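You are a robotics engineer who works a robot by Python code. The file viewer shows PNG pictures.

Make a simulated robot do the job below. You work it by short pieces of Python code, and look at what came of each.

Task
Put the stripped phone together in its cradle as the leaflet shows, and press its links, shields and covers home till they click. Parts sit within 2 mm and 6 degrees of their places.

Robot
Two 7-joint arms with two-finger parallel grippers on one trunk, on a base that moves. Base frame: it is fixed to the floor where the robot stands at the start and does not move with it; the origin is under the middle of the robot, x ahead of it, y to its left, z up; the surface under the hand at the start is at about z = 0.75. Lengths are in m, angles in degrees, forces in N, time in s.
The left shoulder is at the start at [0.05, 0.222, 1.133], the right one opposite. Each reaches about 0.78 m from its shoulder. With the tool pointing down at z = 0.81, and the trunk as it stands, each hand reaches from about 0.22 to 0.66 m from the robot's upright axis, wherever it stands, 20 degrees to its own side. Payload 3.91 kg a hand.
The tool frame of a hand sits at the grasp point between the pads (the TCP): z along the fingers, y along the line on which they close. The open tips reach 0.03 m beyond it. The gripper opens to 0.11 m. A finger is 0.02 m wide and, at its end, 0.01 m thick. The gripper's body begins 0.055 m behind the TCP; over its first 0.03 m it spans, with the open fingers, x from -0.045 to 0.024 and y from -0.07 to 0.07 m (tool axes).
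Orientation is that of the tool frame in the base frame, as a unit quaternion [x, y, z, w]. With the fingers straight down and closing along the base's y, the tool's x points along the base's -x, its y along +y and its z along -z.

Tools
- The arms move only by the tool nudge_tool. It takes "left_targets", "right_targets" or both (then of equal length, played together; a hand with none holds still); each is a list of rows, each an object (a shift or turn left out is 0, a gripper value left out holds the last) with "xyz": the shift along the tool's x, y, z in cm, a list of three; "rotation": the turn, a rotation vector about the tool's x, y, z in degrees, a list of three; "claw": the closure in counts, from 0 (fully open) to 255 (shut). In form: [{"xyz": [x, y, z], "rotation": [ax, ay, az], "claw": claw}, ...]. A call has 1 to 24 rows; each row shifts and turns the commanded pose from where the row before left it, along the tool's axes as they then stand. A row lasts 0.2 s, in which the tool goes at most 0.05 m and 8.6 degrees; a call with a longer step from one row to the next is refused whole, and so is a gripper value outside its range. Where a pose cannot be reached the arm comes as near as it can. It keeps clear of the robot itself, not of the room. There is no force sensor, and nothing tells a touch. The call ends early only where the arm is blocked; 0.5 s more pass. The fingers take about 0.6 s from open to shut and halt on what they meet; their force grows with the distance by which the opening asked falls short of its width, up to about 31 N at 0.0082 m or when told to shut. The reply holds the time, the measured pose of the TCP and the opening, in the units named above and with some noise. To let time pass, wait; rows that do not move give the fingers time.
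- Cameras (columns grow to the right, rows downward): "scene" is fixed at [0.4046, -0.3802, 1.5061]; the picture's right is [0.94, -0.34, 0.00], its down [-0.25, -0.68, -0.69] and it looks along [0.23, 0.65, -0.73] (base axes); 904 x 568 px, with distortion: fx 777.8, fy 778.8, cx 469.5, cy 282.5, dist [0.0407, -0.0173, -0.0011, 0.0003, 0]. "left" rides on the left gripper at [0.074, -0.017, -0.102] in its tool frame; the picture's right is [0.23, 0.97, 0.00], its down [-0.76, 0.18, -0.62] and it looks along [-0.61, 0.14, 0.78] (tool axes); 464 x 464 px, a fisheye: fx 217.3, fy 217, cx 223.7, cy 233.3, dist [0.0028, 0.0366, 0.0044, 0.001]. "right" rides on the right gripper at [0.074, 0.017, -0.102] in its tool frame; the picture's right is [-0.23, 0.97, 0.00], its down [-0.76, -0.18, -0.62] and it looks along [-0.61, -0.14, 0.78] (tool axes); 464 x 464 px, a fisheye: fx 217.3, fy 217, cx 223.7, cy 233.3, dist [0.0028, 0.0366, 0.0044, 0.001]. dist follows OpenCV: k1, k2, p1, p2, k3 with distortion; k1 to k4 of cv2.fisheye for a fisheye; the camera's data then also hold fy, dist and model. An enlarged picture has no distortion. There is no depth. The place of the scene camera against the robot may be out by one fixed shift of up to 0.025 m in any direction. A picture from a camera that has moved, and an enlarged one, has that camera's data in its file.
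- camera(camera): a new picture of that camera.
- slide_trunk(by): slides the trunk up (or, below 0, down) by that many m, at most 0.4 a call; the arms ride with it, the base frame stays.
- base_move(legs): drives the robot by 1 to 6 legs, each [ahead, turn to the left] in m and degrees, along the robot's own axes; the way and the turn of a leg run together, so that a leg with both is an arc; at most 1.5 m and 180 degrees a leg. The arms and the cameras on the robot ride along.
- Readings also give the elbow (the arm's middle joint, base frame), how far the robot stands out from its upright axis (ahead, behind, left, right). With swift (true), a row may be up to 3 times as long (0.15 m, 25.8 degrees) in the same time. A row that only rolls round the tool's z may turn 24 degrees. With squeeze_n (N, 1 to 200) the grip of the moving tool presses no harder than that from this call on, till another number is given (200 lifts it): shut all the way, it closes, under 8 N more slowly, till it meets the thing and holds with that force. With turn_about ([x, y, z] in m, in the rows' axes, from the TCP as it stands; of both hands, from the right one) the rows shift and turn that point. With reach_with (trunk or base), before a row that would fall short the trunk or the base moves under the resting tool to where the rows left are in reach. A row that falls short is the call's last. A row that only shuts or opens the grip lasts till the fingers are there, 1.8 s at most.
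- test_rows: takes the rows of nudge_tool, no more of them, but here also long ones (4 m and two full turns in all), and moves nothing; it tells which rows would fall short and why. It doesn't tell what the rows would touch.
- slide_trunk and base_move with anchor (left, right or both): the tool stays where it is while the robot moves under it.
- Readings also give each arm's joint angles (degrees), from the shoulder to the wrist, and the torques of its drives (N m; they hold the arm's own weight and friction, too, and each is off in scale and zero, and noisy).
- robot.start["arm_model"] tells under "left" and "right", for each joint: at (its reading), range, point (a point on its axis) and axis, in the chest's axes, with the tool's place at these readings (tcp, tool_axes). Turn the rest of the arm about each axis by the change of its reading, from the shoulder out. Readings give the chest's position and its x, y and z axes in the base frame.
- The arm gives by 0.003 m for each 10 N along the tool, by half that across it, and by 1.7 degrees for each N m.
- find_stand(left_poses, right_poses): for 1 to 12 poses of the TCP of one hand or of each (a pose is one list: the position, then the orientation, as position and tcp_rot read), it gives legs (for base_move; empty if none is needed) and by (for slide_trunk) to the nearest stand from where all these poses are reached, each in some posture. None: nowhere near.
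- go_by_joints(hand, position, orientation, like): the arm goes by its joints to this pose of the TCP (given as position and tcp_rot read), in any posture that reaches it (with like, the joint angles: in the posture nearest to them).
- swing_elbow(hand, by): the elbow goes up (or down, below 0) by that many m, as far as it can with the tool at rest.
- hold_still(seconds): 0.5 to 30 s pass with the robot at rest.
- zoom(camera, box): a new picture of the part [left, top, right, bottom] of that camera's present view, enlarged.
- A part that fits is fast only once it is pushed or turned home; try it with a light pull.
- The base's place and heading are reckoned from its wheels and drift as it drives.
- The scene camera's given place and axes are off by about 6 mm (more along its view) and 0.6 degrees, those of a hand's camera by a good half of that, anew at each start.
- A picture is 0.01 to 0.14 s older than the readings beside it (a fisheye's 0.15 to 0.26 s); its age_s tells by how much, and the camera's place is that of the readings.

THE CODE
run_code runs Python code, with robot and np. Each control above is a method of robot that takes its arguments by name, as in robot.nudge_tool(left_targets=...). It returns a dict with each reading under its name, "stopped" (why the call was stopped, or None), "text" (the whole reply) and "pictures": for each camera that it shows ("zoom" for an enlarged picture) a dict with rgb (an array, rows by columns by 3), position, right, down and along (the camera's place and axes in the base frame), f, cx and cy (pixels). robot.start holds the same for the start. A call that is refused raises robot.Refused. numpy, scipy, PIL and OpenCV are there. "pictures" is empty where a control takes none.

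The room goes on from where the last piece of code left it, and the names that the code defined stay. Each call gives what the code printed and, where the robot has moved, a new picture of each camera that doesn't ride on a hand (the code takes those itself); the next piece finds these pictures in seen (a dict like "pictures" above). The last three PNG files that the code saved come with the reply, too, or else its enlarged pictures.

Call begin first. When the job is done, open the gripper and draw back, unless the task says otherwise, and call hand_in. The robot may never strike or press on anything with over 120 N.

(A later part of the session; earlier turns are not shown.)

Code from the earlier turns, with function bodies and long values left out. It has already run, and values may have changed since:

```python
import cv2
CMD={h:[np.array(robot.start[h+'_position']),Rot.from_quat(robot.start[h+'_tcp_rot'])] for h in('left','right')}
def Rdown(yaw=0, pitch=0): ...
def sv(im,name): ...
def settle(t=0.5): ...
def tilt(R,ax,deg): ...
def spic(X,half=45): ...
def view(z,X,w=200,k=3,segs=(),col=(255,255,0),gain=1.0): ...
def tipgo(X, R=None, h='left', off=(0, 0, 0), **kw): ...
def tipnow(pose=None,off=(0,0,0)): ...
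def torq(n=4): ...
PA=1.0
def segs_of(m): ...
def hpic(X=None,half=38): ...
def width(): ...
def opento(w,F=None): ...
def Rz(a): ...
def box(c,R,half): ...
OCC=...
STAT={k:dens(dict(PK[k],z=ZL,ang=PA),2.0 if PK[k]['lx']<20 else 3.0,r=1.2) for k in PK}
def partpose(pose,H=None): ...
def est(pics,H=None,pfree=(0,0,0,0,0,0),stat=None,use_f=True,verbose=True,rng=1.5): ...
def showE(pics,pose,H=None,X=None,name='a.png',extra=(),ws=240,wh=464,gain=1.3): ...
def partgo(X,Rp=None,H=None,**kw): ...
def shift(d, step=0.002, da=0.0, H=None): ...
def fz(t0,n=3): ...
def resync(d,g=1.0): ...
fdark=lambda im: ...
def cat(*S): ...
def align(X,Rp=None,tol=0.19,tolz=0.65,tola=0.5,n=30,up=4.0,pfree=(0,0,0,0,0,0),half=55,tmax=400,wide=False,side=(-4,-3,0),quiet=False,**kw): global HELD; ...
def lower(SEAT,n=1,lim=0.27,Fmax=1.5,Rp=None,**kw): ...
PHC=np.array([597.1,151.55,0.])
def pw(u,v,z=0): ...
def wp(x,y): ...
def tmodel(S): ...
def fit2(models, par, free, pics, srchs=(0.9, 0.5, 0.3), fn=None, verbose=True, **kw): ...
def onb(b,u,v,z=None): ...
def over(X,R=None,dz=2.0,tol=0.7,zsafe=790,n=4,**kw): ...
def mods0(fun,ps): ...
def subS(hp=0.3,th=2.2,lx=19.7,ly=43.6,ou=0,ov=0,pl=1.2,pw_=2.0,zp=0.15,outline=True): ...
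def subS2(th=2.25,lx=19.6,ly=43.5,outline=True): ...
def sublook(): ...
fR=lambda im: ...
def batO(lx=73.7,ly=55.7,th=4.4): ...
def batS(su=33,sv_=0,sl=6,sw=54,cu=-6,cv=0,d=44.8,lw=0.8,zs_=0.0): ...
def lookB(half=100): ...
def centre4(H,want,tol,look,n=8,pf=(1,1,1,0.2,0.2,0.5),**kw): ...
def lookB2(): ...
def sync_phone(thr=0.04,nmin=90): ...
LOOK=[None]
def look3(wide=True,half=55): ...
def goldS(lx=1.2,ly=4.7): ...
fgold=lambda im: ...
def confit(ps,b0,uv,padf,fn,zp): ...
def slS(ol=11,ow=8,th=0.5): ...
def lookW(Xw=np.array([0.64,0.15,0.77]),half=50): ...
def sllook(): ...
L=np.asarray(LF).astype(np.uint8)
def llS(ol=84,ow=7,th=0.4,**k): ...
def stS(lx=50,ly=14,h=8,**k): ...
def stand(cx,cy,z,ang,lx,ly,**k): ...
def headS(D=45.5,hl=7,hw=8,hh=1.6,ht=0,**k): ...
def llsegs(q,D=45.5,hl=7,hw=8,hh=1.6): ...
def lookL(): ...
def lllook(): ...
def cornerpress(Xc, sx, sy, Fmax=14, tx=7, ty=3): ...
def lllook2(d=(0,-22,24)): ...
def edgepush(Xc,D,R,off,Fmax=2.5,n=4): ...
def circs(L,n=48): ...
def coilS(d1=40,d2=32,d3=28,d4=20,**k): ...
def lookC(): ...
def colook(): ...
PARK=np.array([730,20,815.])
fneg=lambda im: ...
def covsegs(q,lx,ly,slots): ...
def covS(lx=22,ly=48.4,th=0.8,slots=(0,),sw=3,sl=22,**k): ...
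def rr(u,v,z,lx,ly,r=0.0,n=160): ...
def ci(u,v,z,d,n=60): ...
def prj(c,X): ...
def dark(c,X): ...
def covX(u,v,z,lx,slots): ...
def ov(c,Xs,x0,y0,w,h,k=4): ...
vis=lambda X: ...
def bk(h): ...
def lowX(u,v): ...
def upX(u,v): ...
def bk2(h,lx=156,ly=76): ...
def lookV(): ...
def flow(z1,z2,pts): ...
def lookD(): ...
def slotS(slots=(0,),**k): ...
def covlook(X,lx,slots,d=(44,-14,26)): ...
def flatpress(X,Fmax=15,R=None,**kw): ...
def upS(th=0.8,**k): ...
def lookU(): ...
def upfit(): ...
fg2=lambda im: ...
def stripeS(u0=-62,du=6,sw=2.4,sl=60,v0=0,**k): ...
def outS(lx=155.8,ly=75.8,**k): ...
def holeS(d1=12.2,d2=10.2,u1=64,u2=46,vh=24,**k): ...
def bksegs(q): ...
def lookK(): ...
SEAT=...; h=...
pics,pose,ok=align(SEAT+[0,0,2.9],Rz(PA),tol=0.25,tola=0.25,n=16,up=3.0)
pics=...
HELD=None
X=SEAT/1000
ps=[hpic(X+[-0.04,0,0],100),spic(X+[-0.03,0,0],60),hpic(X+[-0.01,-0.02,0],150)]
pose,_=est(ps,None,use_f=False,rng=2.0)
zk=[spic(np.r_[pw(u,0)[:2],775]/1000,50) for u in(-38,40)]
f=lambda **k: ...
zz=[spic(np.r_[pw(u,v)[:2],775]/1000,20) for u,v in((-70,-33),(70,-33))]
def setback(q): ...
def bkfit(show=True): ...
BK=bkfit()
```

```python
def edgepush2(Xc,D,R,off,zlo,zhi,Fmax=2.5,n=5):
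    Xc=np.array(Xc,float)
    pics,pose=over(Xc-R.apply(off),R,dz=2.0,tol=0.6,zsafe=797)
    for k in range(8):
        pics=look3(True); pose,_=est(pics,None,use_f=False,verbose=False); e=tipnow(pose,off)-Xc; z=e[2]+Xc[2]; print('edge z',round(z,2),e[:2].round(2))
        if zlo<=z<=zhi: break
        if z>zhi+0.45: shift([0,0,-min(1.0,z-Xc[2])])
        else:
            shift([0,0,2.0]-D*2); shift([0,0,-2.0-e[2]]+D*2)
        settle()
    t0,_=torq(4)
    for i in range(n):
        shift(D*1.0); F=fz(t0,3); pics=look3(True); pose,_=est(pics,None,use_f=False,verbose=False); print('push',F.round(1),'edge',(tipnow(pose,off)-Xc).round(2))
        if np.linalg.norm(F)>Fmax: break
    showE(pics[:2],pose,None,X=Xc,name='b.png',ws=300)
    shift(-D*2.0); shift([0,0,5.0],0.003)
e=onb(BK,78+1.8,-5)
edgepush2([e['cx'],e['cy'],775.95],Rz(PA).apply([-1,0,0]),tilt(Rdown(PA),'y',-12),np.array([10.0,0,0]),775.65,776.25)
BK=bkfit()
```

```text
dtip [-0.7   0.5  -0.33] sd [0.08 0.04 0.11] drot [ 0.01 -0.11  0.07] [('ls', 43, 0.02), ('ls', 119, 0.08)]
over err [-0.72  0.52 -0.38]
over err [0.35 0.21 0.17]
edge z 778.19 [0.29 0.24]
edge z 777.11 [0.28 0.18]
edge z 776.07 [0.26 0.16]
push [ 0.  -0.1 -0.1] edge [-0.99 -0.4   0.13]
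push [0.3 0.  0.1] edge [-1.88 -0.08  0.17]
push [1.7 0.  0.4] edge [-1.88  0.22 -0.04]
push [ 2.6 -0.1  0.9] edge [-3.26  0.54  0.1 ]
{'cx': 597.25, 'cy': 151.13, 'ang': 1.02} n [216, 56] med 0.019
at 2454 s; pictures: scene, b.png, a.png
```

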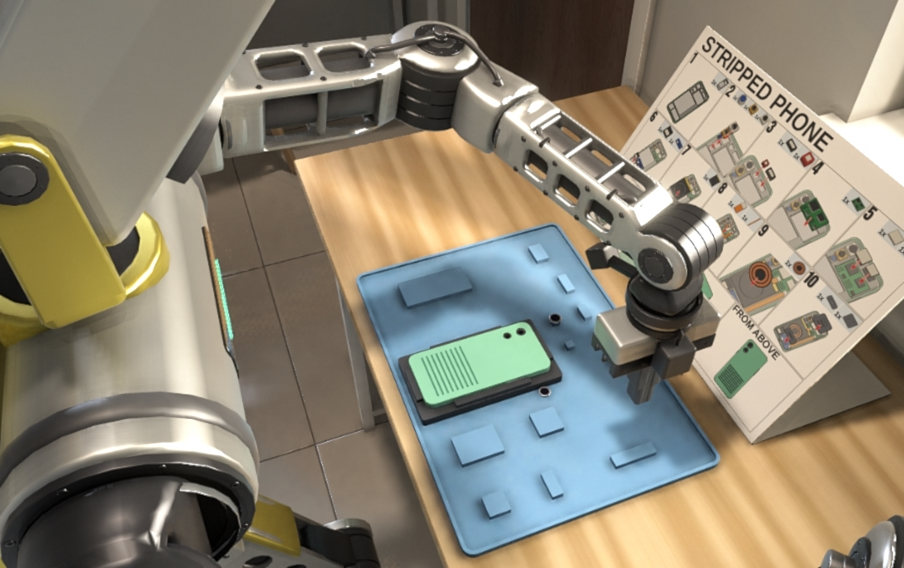

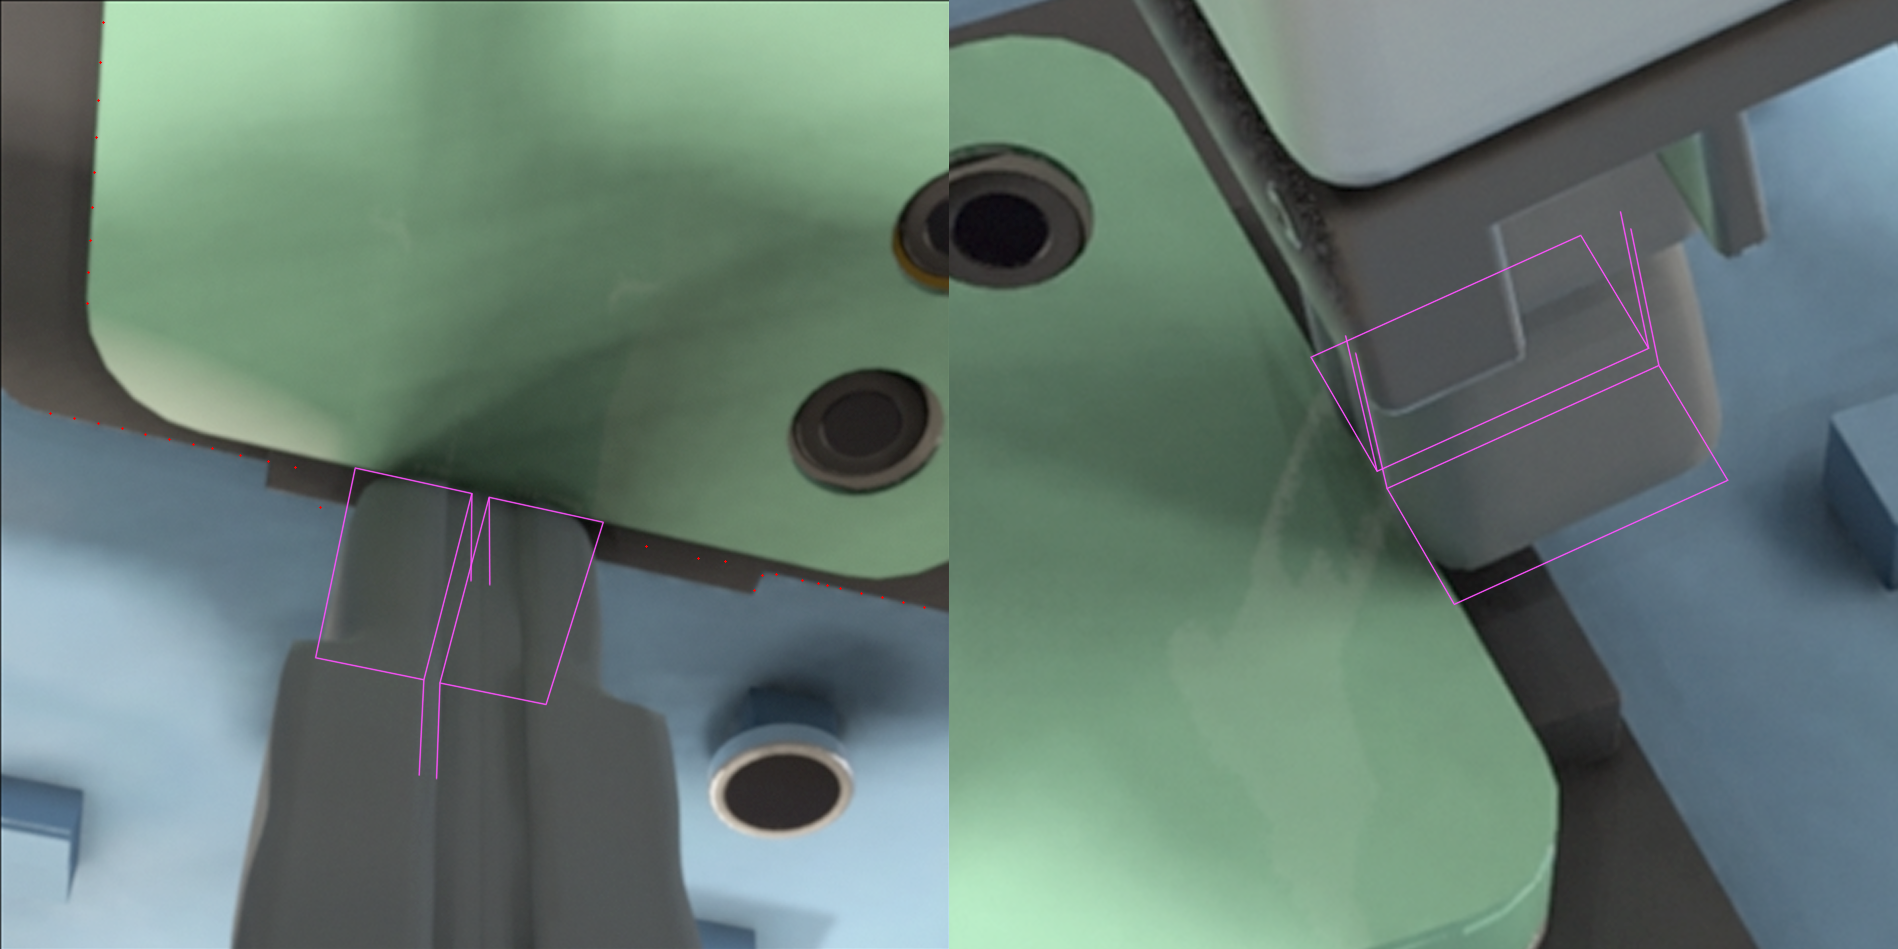

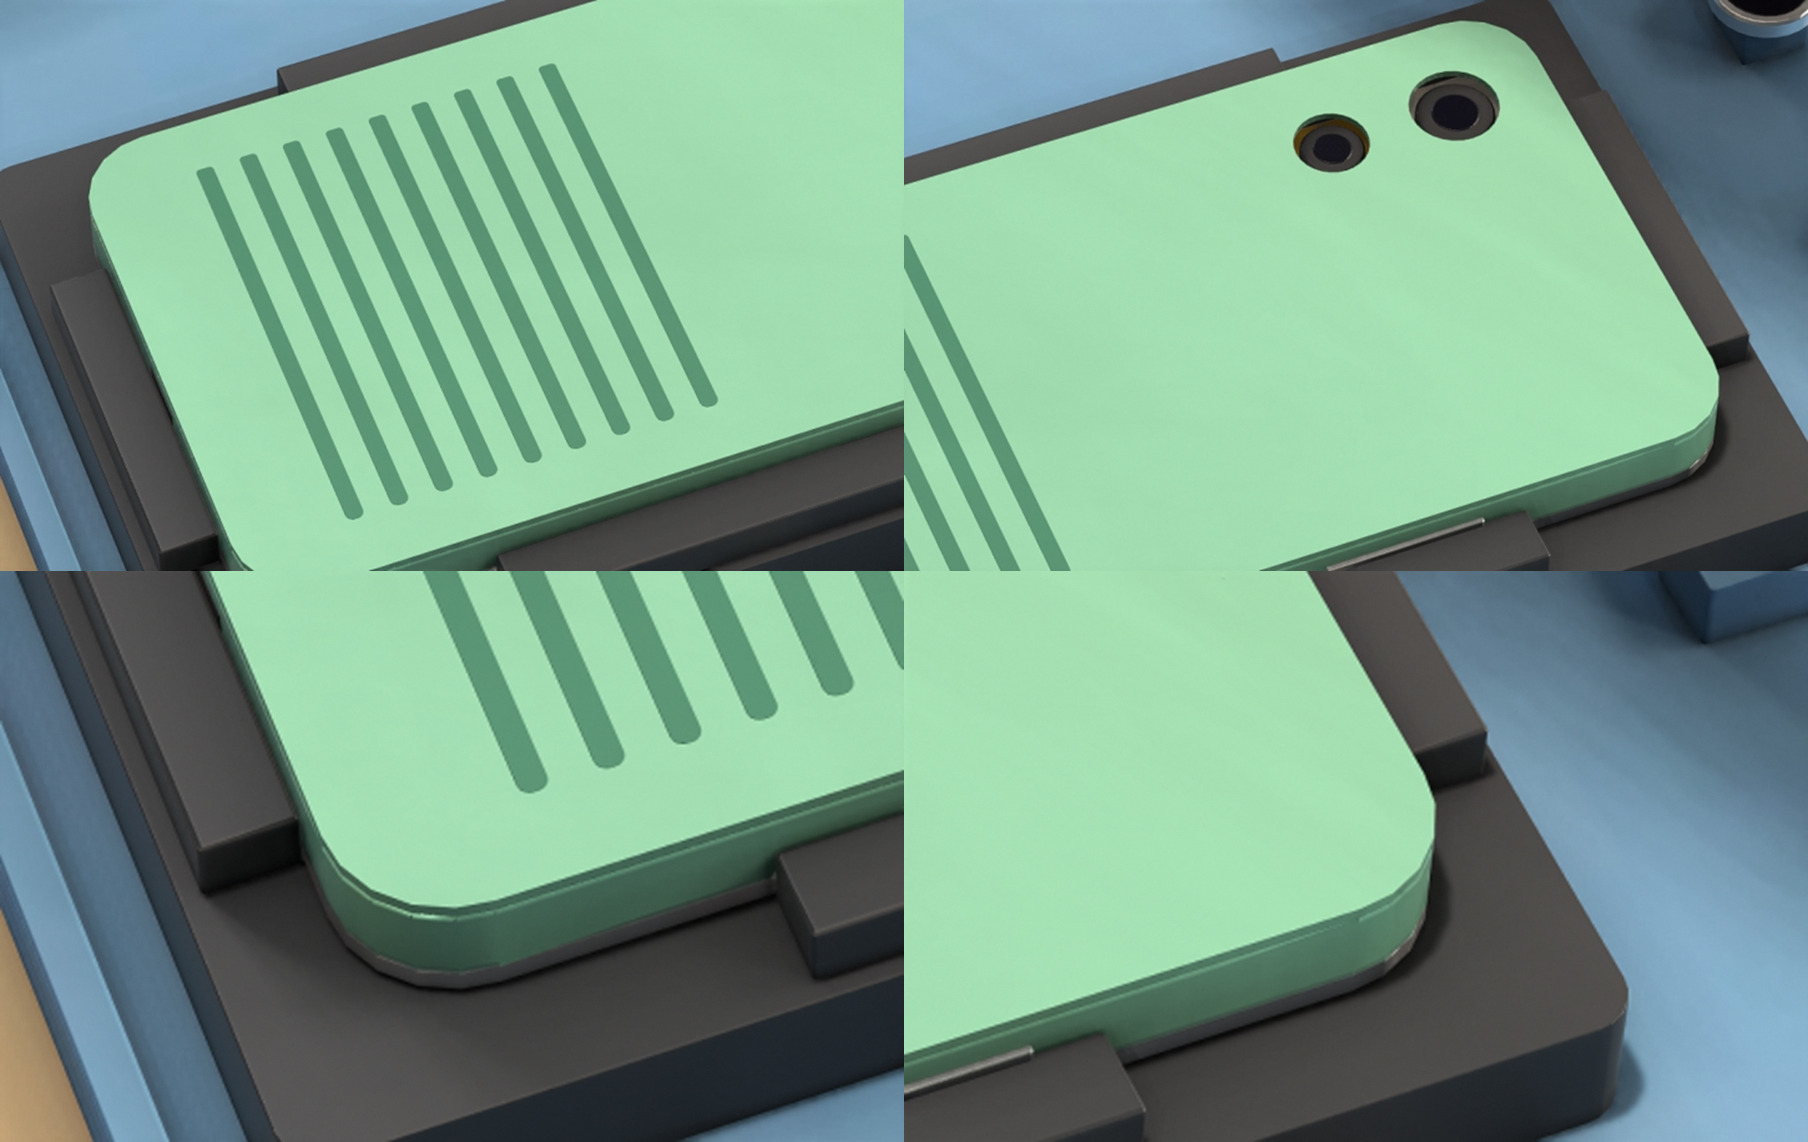

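```python
PHC[:2]=[BK['cx'],BK['cy']]
a=cv2.resize(L[1510:2130,620:1190],None,fx=1.6,fy=1.6,interpolation=cv2.INTER_CUBIC)
b_=cv2.resize(L[1540:1746,1530:1730],None,fx=4.816,fy=4.816,interpolation=cv2.INTER_CUBIC)
sv(np.hstack([a[:990],b_[:990]]),'lf.png')
z1=spic(np.array([0.71405,0.19157,0.7625]),18); z2=spic(np.array([0.6579,0.0972,0.756]),18)
sv(np.hstack([z1['rgb'],z2['rgb']]),'a.png')
```

```text
at 2454 s; pictures: lf.png, a.png
```

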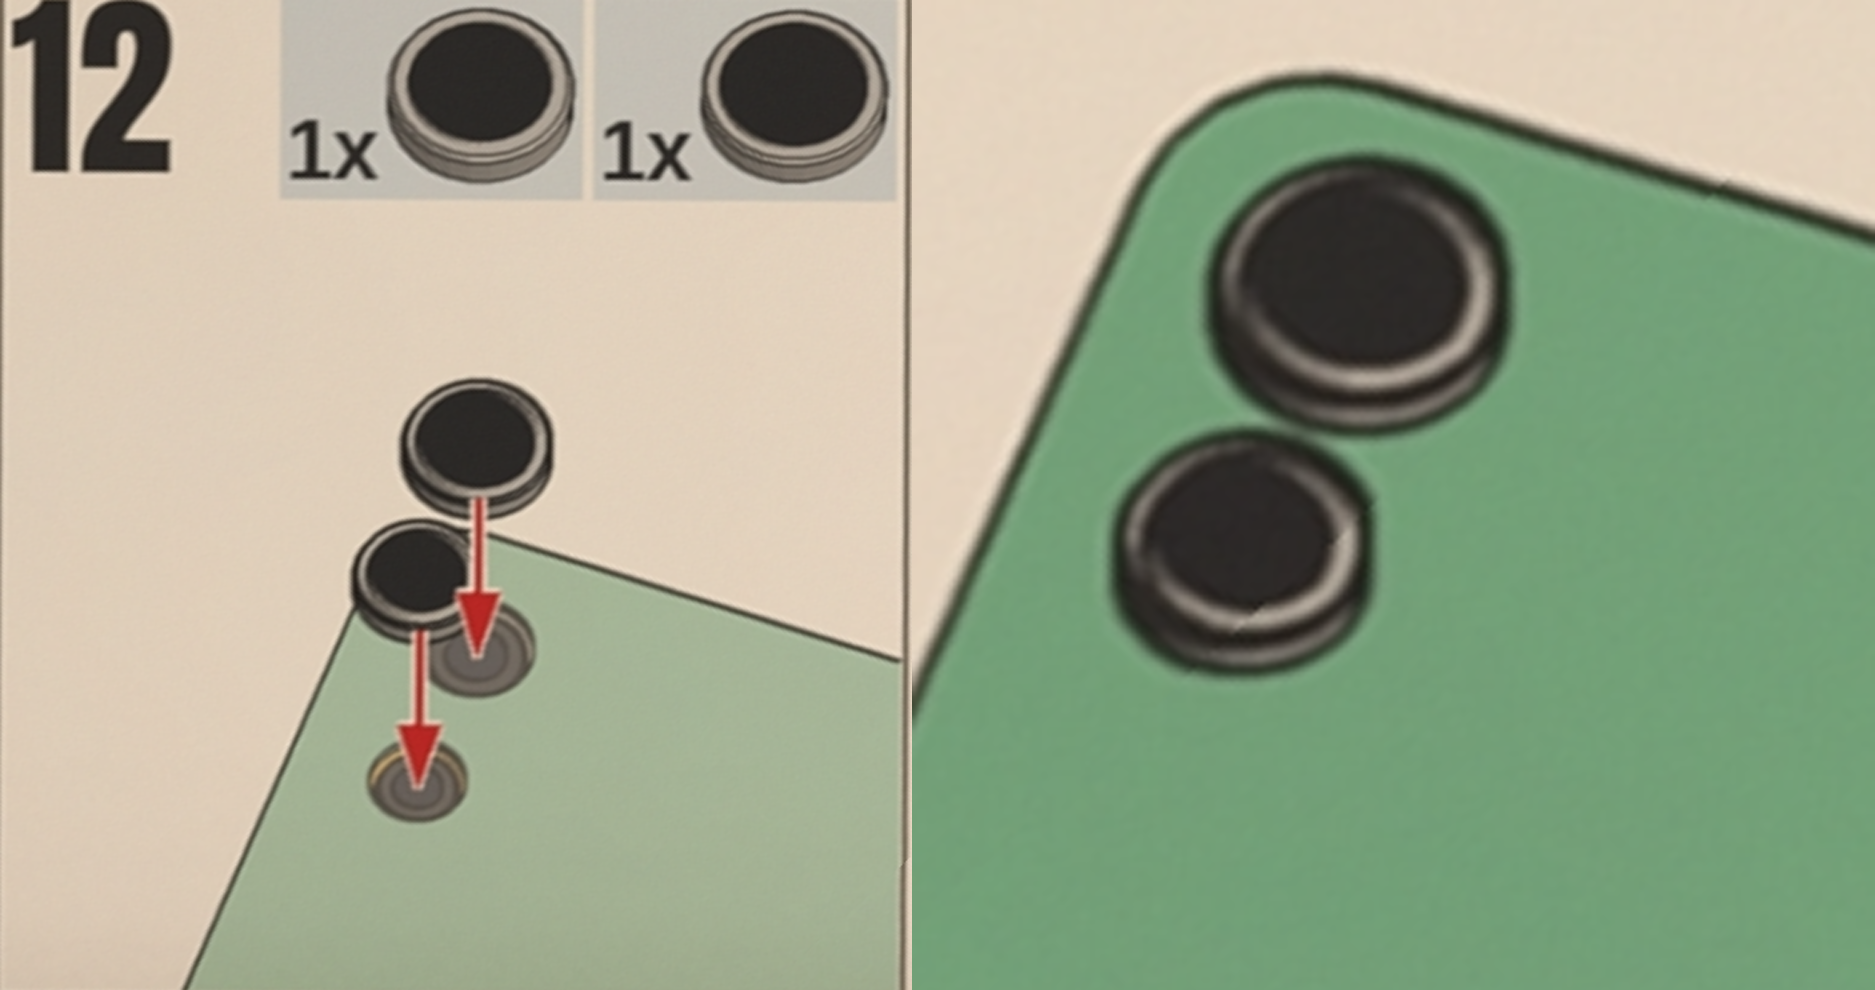

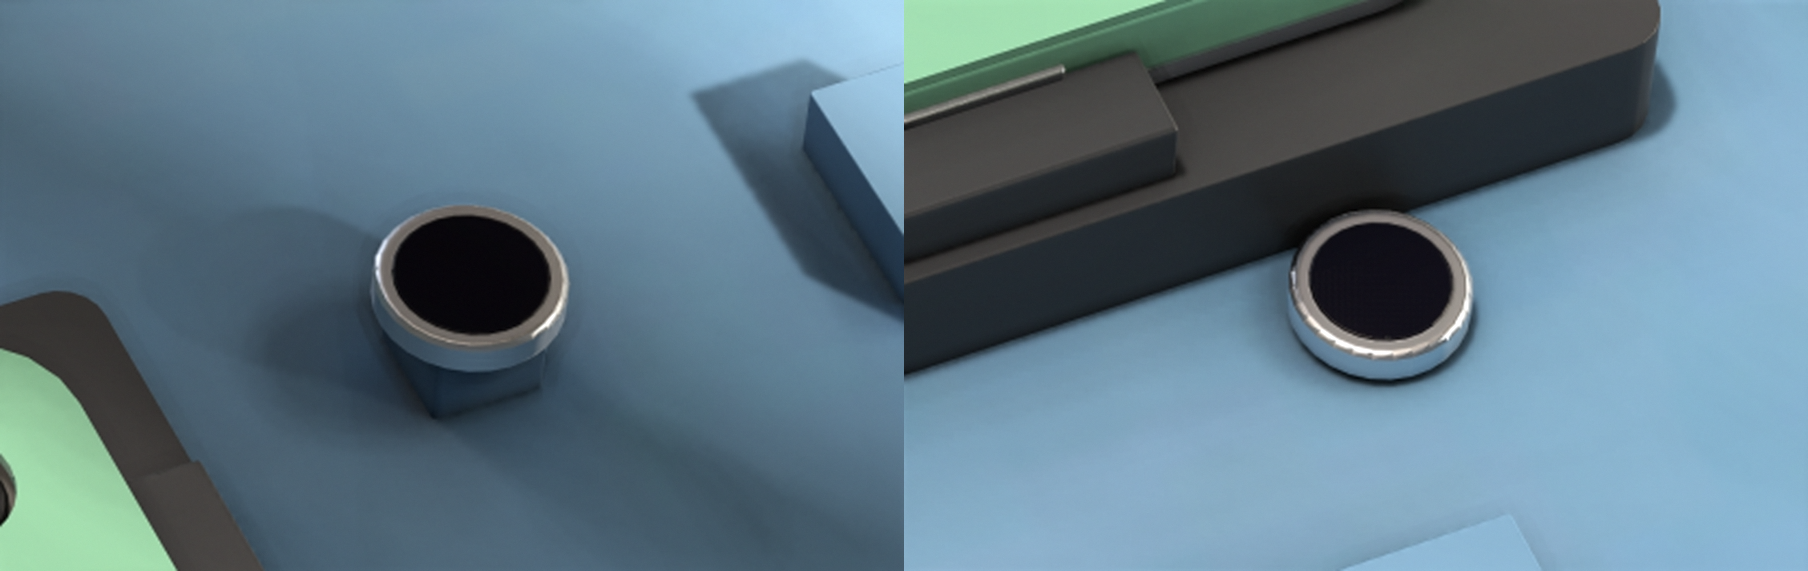

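```python
def glassS(d=10.4,**k): return circs([(d,0,1)],n=40)
q2=fit2(mods0(glassS,[z2]),dict(cx=657.9,cy=97.2,z=757.3,ang=0,sx=0,sy=0,d=10.4),['cx','cy','d'],[z2],fn=fdark,tl=0.2,srchs=(0.7,0.4,0.3))
q1=fit2(mods0(glassS,[z1]),dict(cx=714.05,cy=191.57,z=764.3,ang=0,sx=0,sy=0,d=12.6),['cx','cy','d'],[z1],fn=fdark,tl=0.2,srchs=(0.7,0.4,0.3))
def ringsegs(q,D,h=3.4): return segs_of(dict(q))+segs_of(dict(q,d=D,z=q['z']-0.6))+segs_of(dict(q,d=D,z=q['z']-h))
P,N,T=STAT['base']; m=(np.abs(P[:,0]-0.658)<0.012)&(P[:,1]<0.12); print('cradle edge',(P[m]*1000).round(1))
sv(np.hstack([view(z1,[0.71405,0.19157,0.7625],320,3,ringsegs(q1,15.6),gain=1.3),view(z2,[0.6579,0.0972,0.756],320,3,ringsegs(q2,13.6),gain=1.3)]),'b.png')
def ringH(name,q,D):
    P_,N_,T_,_=glassS(q['d'])
    return dict(name=name,pts=(P_,N_,T_),fn=fdark,segs=ringsegs(dict(cx=0,cy=0,z=0,d=q['d']),D),h=3.4,boxes=[([0,0,-1.7],[D/2*0.92,D/2*0.92,1.7])])
Rc=np.array([q2['cx'],q2['cy'],q2['z']]); R=Rdown(-89)
tipgo(np.r_[Rc[:2]+[0,-4.5],800],R); opento(19,10); tipgo(Rc+[0,-4.5,20],step=0.008); tipgo(Rc+[0,-4.5,14],step=0.003); settle()
def lookR():
    X=tipnow()/1000; U=CMD['left'][1]
    return [hpic(X+U.apply([0.008,0,0.003]),45),spic(X+U.apply([0,0,0.002]),35),hpic(X+U.apply([0.04,-0.02,0]),130)]
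H2=ringH('r2',q2,13.6); H2.update(t=R.inv().apply(Rc-tipnow()),R=R.inv()*Rz(PA))
pics=lookR(); pose,h=est(pics,H2,(0.5,0.5,0.5,0.1,0.1,0),use_f=True,rng=2.0); print(partpose(pose,h)[0],tipnow(pose),width())
showE(pics[:2],pose,h,ws=600,name='a.png')
```

```text
{'cx': 658.56, 'cy': 97.08, 'd': 10.91} n [40] med 0.011
{'cx': 714.59, 'cy': 191.3, 'd': 12.87} n [40] med 0.017
cradle edge [[655.6 104.8 765.6]
 [659.8 104.9 765.6]
 [663.9 104.9 765.6]
 [668.1 105.  765.6]]
  dtip [ 0.47 -0.35  0.45] sd [0.03 0.02 0.06] drot [ 0.04 -0.12  0.06] [('ls', 34, 0.08), ('lp', 31, 0.04), ('sf', 17, 0.07), ('sp', 22, 0.01), ('ls', 405, 0.08), ('lp', 11, 0.11)]
  part in tool [ 4.9  -0.44 14.66] dR [0. 0. 0.] sd [0.04 0.03 0.07 0.1  0.1  0.  ]
[658.55  97.14 757.14] [659.06  92.23 771.8 ] 18.9
at 2460 s; pictures: scene, b.png, a.png
```

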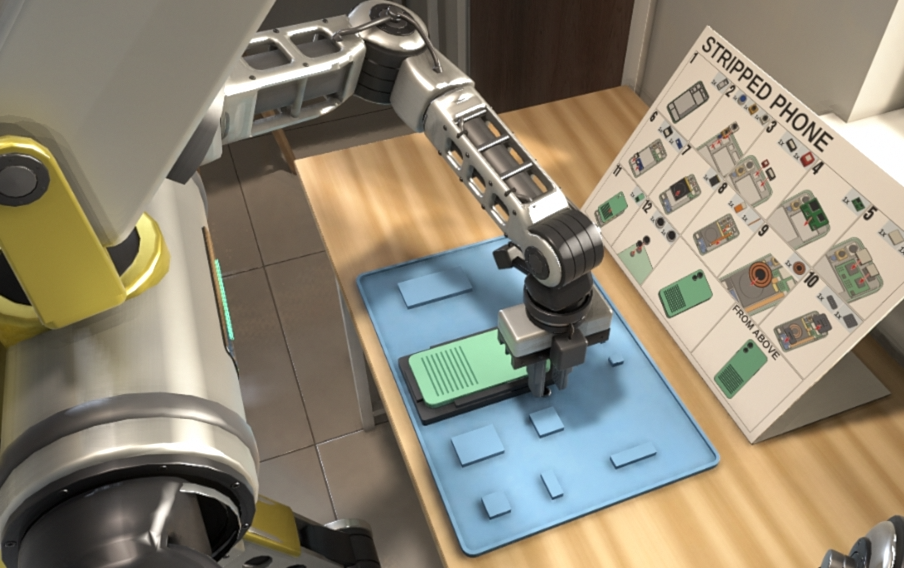

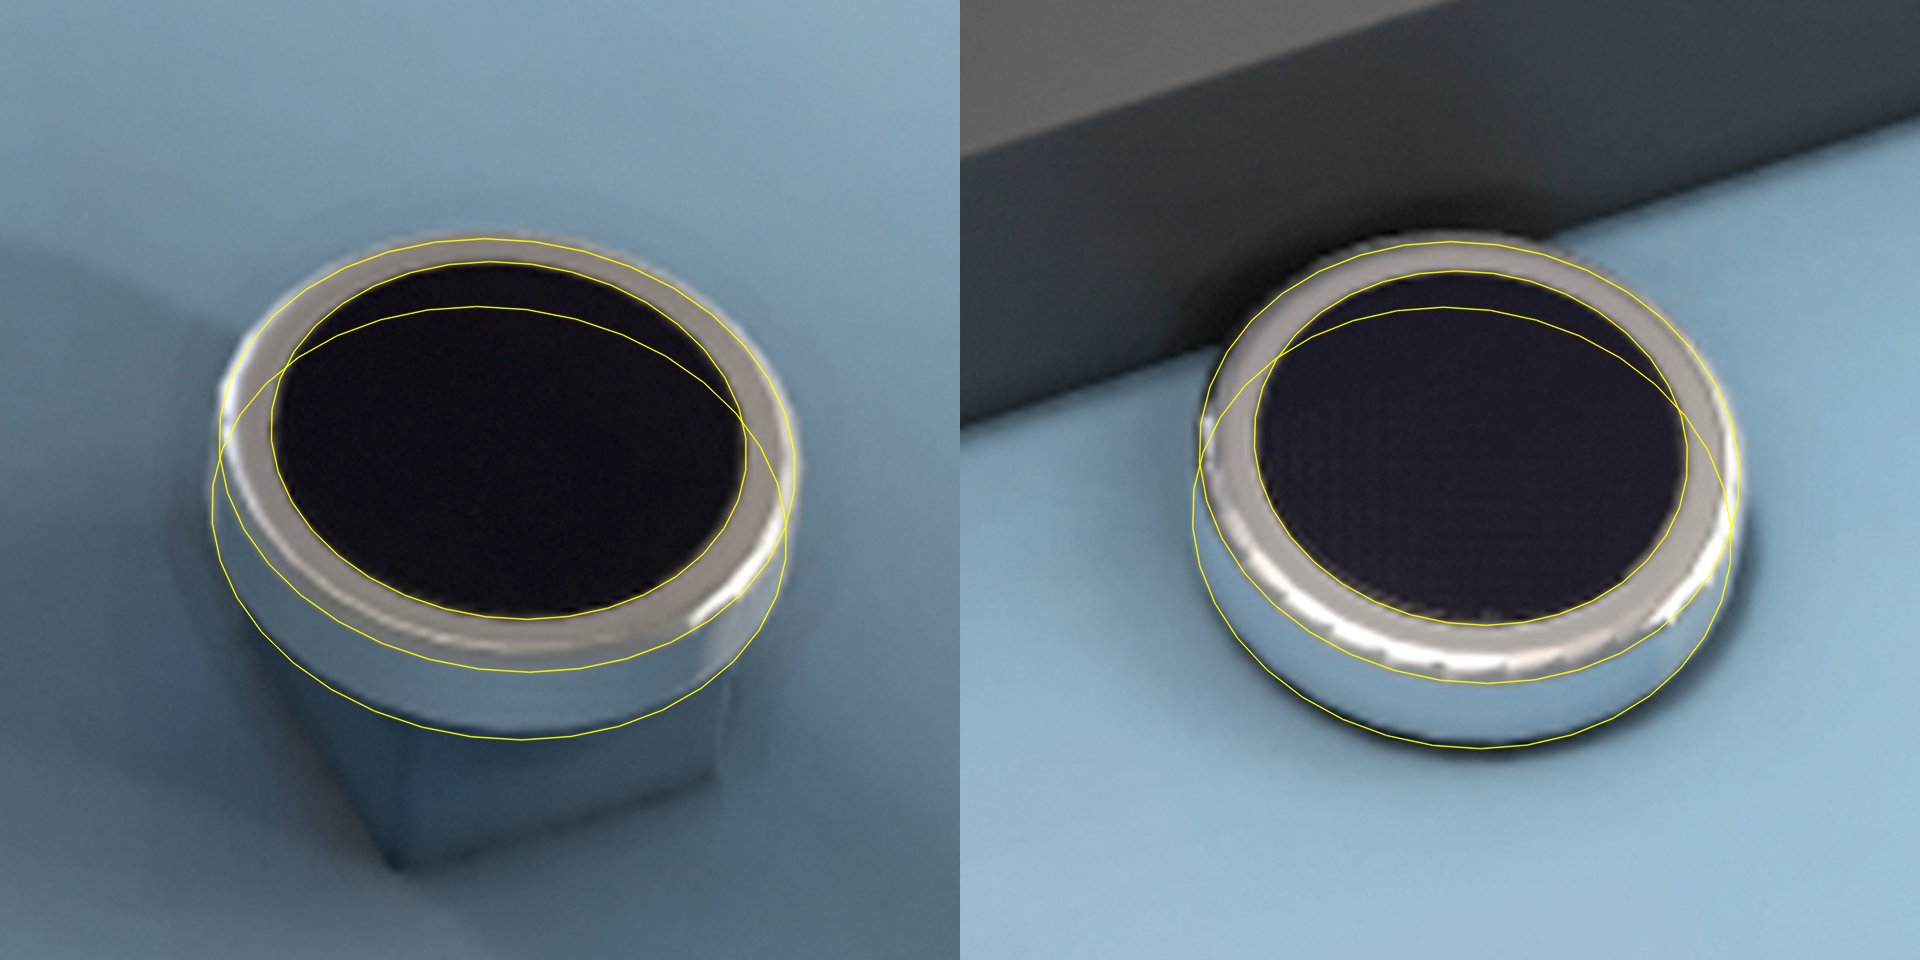

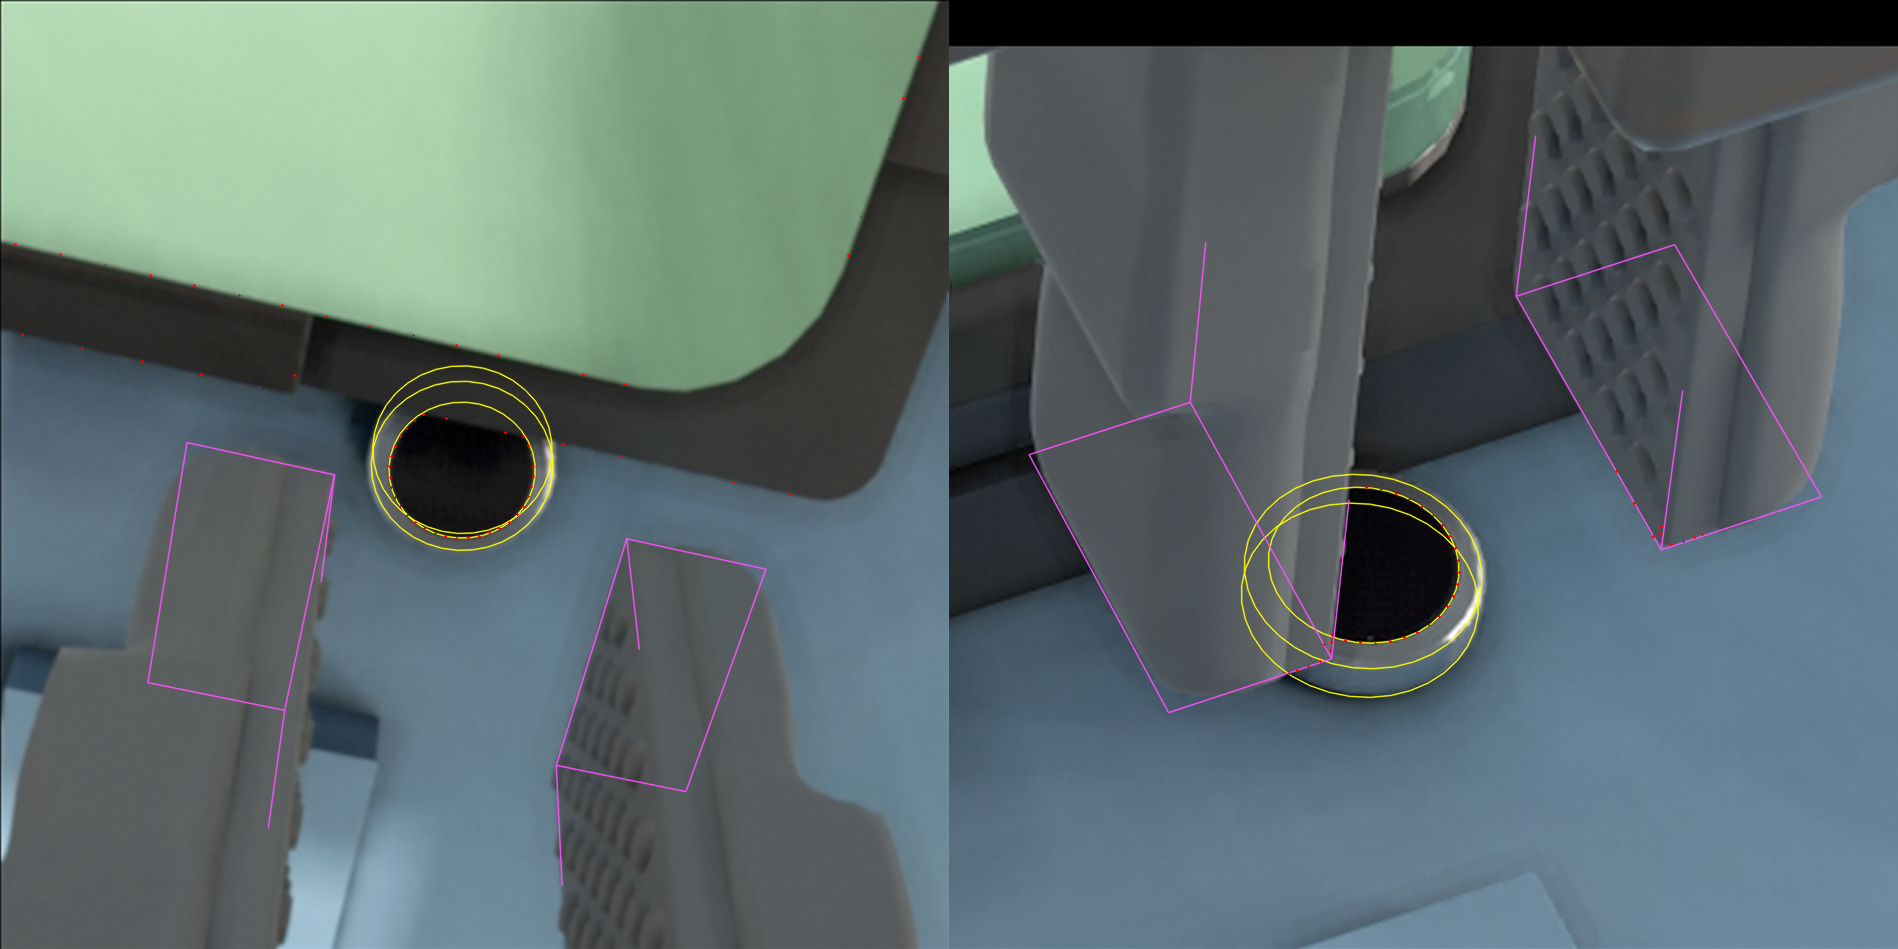

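```python
P,N,T=STAT['base']; uv=np.array([wp(*p[:2]) for p in P*1000]); print(uv.min(0),uv.max(0))
cc=(uv.min(0)+uv.max(0))/2; hh=(uv.max(0)-uv.min(0))/2
OCC['cradle']=box(np.r_[pw(*cc)[:2],759.5],Rz(PA),[hh[0]-0.1,hh[1]-0.1,5.7])
H2=ringH('r2',q2,14.0); H2.update(t=h['t'],R=h['R'],h=3.2)
c,_=partpose(pose,h); resync(tipnow(pose)-tipnow(),0.8); t0,_=torq(4)
tipgo(c+[0,-4.8,7],step=0.002); print(fz(t0,2).round(1)); tipgo(c+[0,-4.8,2.6],step=0.002); settle(); print(fz(t0,2).round(1))
H2['t']=CMD['left'][1].inv().apply(c-tipnow())
pics,pose,H2=centre4(H2,(4.8,0,2.6),(0.6,0.3,0.45),lookR,n=8,pf=(0.6,0.6,0.6,0.1,0.1,0),use_f=True)
t0,_=torq(4)
for i in range(5):
    shift([0,0,-0.98])
    if i>2:
        F=fz(t0,3); print(F.round(1))
        if F[2]>0.8: break
H2=dict(H2,t=H2['t']-[0,0,0.98*(i+1)])
pics=lookR(); pose,H2=est(pics,H2,(0.4,0.4,0.5,0.1,0.1,0),use_f=True,rng=1.2); print(partpose(pose,H2)[0])
showE(pics[:2],pose,H2,ws=600,name='a.png')
```

```text
[-88.43 -47.38] [87.44 48.35]
[ 0.  -0.2 -0.5]
[-0. -0. -0.]
0 in tool [5.13 0.16 1.86] part [658.6   97.21 757.04] rel [ 0.11 -0.01  1.14] tool [  0.1    0.07 -88.87] {'ls': 428, 'lp': 29, 'sf': 17, 'sp': 23}
1 in tool [5.04 0.1  2.1 ] part [658.59  97.2  757.07] rel [ 0.1  -0.    1.13] tool [  0.09   0.07 -88.88] {'ls': 424, 'lp': 29, 'sf': 18, 'sp': 23}
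2 in tool [ 4.19 -0.14  2.7 ] part [658.58  97.2  757.08] rel [0.11 0.01 1.12] tool [  0.09   0.09 -88.89] {'ls': 430, 'lp': 29, 'sf': 18, 'sp': 23}
3 in tool [4.58 0.16 2.73] part [658.6   97.21 757.06] rel [ 0.13 -0.02  1.11] tool [  0.13   0.07 -88.9 ] {'ls': 422, 'lp': 29, 'sf': 18, 'sp': 23}
[ 0.1 -0.1 -0.2]
[-0.  -0.  -0.1]
  dtip [ 0.12  0.18 -0.07] sd [0.02 0.03 0.06] drot [ 0.11 -0.12  0.07] [('ls', 28, 0.08), ('lp', 29, 0.03), ('sf', 15, 0.06), ('sp', 17, 0.01), ('ls', 419, 0.07), ('lp', 8, 0.11)]
  part in tool [ 4.51  0.03 -2.38] dR [ 0.01 -0.    0.  ] sd [0.04 0.04 0.06 0.1  0.1  0.  ]
[658.63  97.21 757.08]
at 2479 s; pictures: scene, a.png
```

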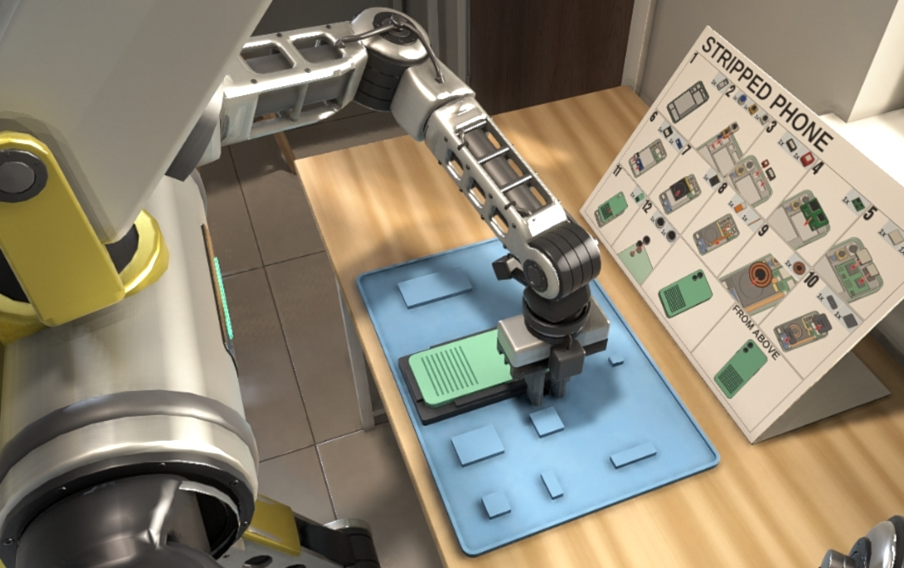

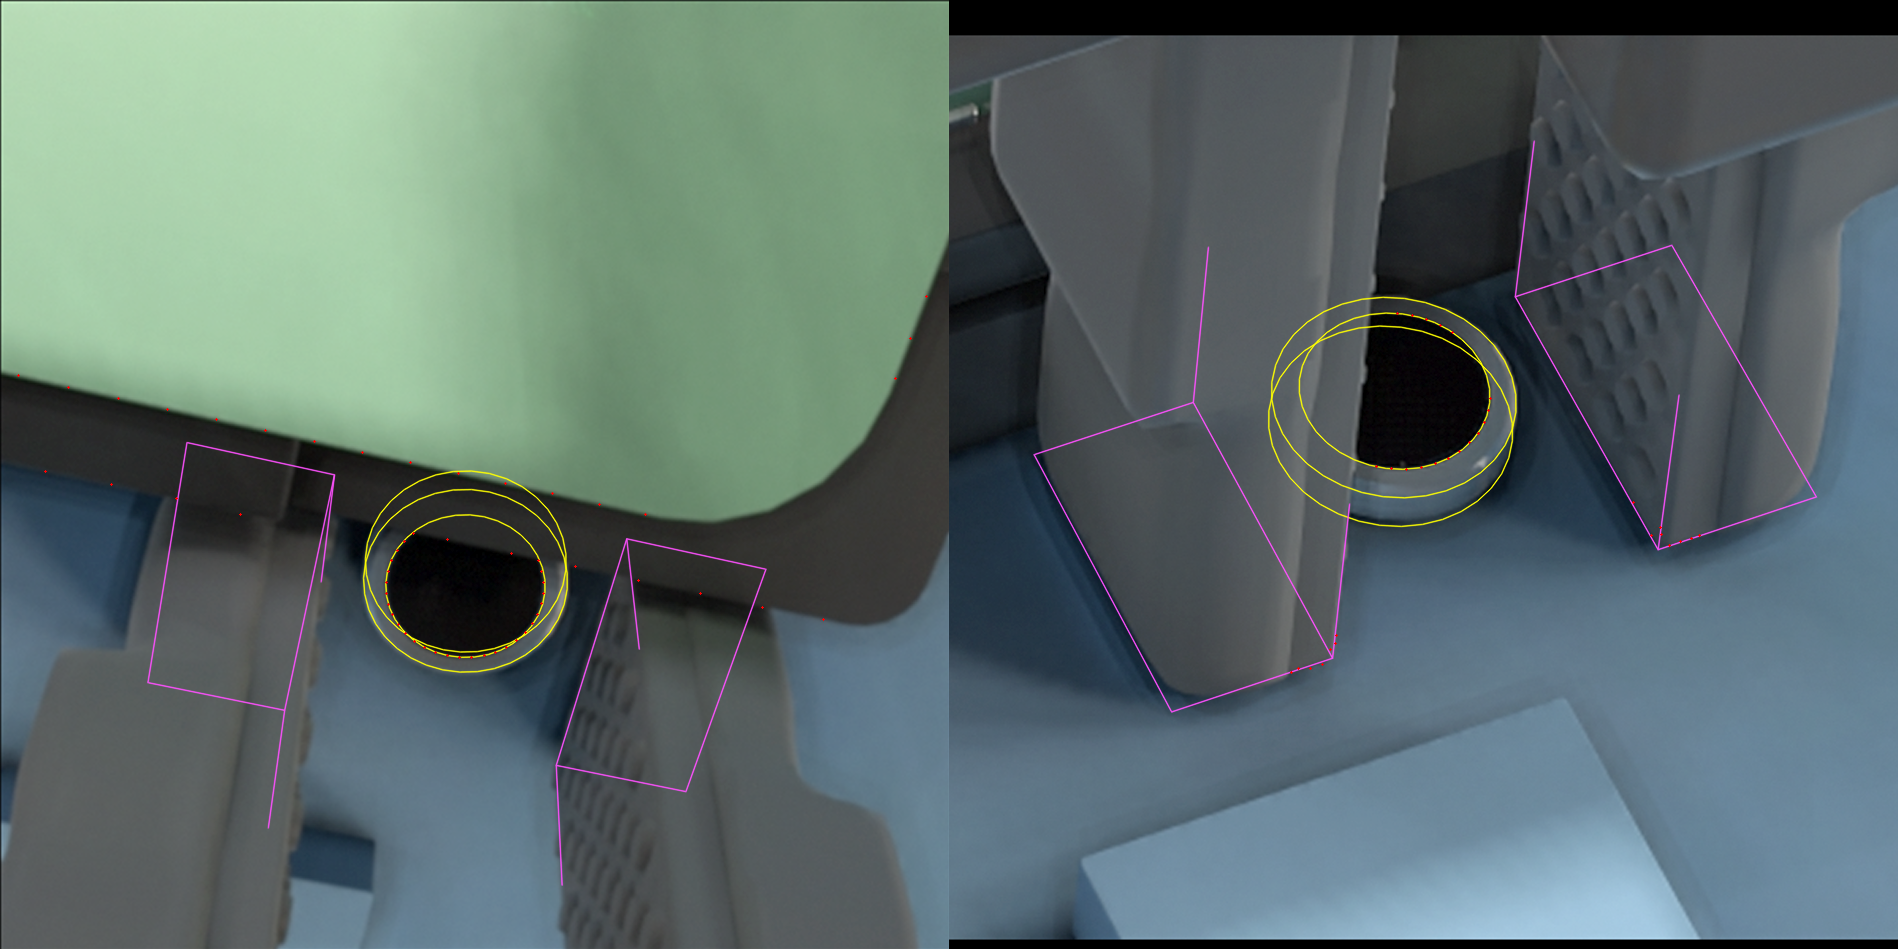

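```python
opento(14.8,1); print(width()); opento(10.5,1); settle(); print(width())
pics=lookR(); pose,H2=est(pics,H2,(0.4,0.4,0.5,1,3,0),use_f=True,rng=1.2); c,Rp=partpose(pose,H2); print(c,np.degrees(Rp.as_rotvec()))
if 13<width()<14.5 and abs(H2['t'][2]+2.4)<0.8:
    shift([0,-1.0,1.0],0.002); shift([0,-2.0,2.0],0.002); settle(2.0)
    pics=lookR(); pose,H2=est(pics,H2,(0.4,0.4,0.5,1,3,0),use_f=True,rng=1.5); c,Rp=partpose(pose,H2); print(c,np.degrees(Rp.as_rotvec()),width())
showE(pics[:2],pose,H2,ws=600,name='a.png')
```

```text
14.4
13.5
  dtip [ 0.14  0.18 -0.05] sd [0.02 0.02 0.06] drot [ 0.07 -0.09  0.08] [('ls', 28, 0.07), ('lp', 29, 0.03), ('sf', 14, 0.07), ('sp', 12, 0.02), ('ls', 421, 0.08), ('lp', 9, 0.08)]
  part in tool [ 4.5  -0.07 -2.43] dR [0.36 0.53 0.  ] sd [0.04 0.04 0.11 0.8  1.19 0.  ]
[658.55  97.19 757.14] [0.61 0.34 1.13]
  dtip [ 0.    0.08 -0.69] sd [0.02 0.02 0.05] drot [ 0.12 -0.08  0.06] [('ls', 25, 0.06), ('lp', 40, 0.03), ('sf', 17, 0.03), ('sp', 12, 0.03), ('ls', 428, 0.07), ('lp', 22, 0.12)]
  part in tool [ 4.52 -0.09 -2.58] dR [0.34 1.08 0.  ] sd [0.04 0.03 0.07 0.73 0.66 0.  ]
[658.45  94.11 759.65] [1.73 0.69 1.11] 13.5
at 2488 s; pictures: scene, a.png
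```

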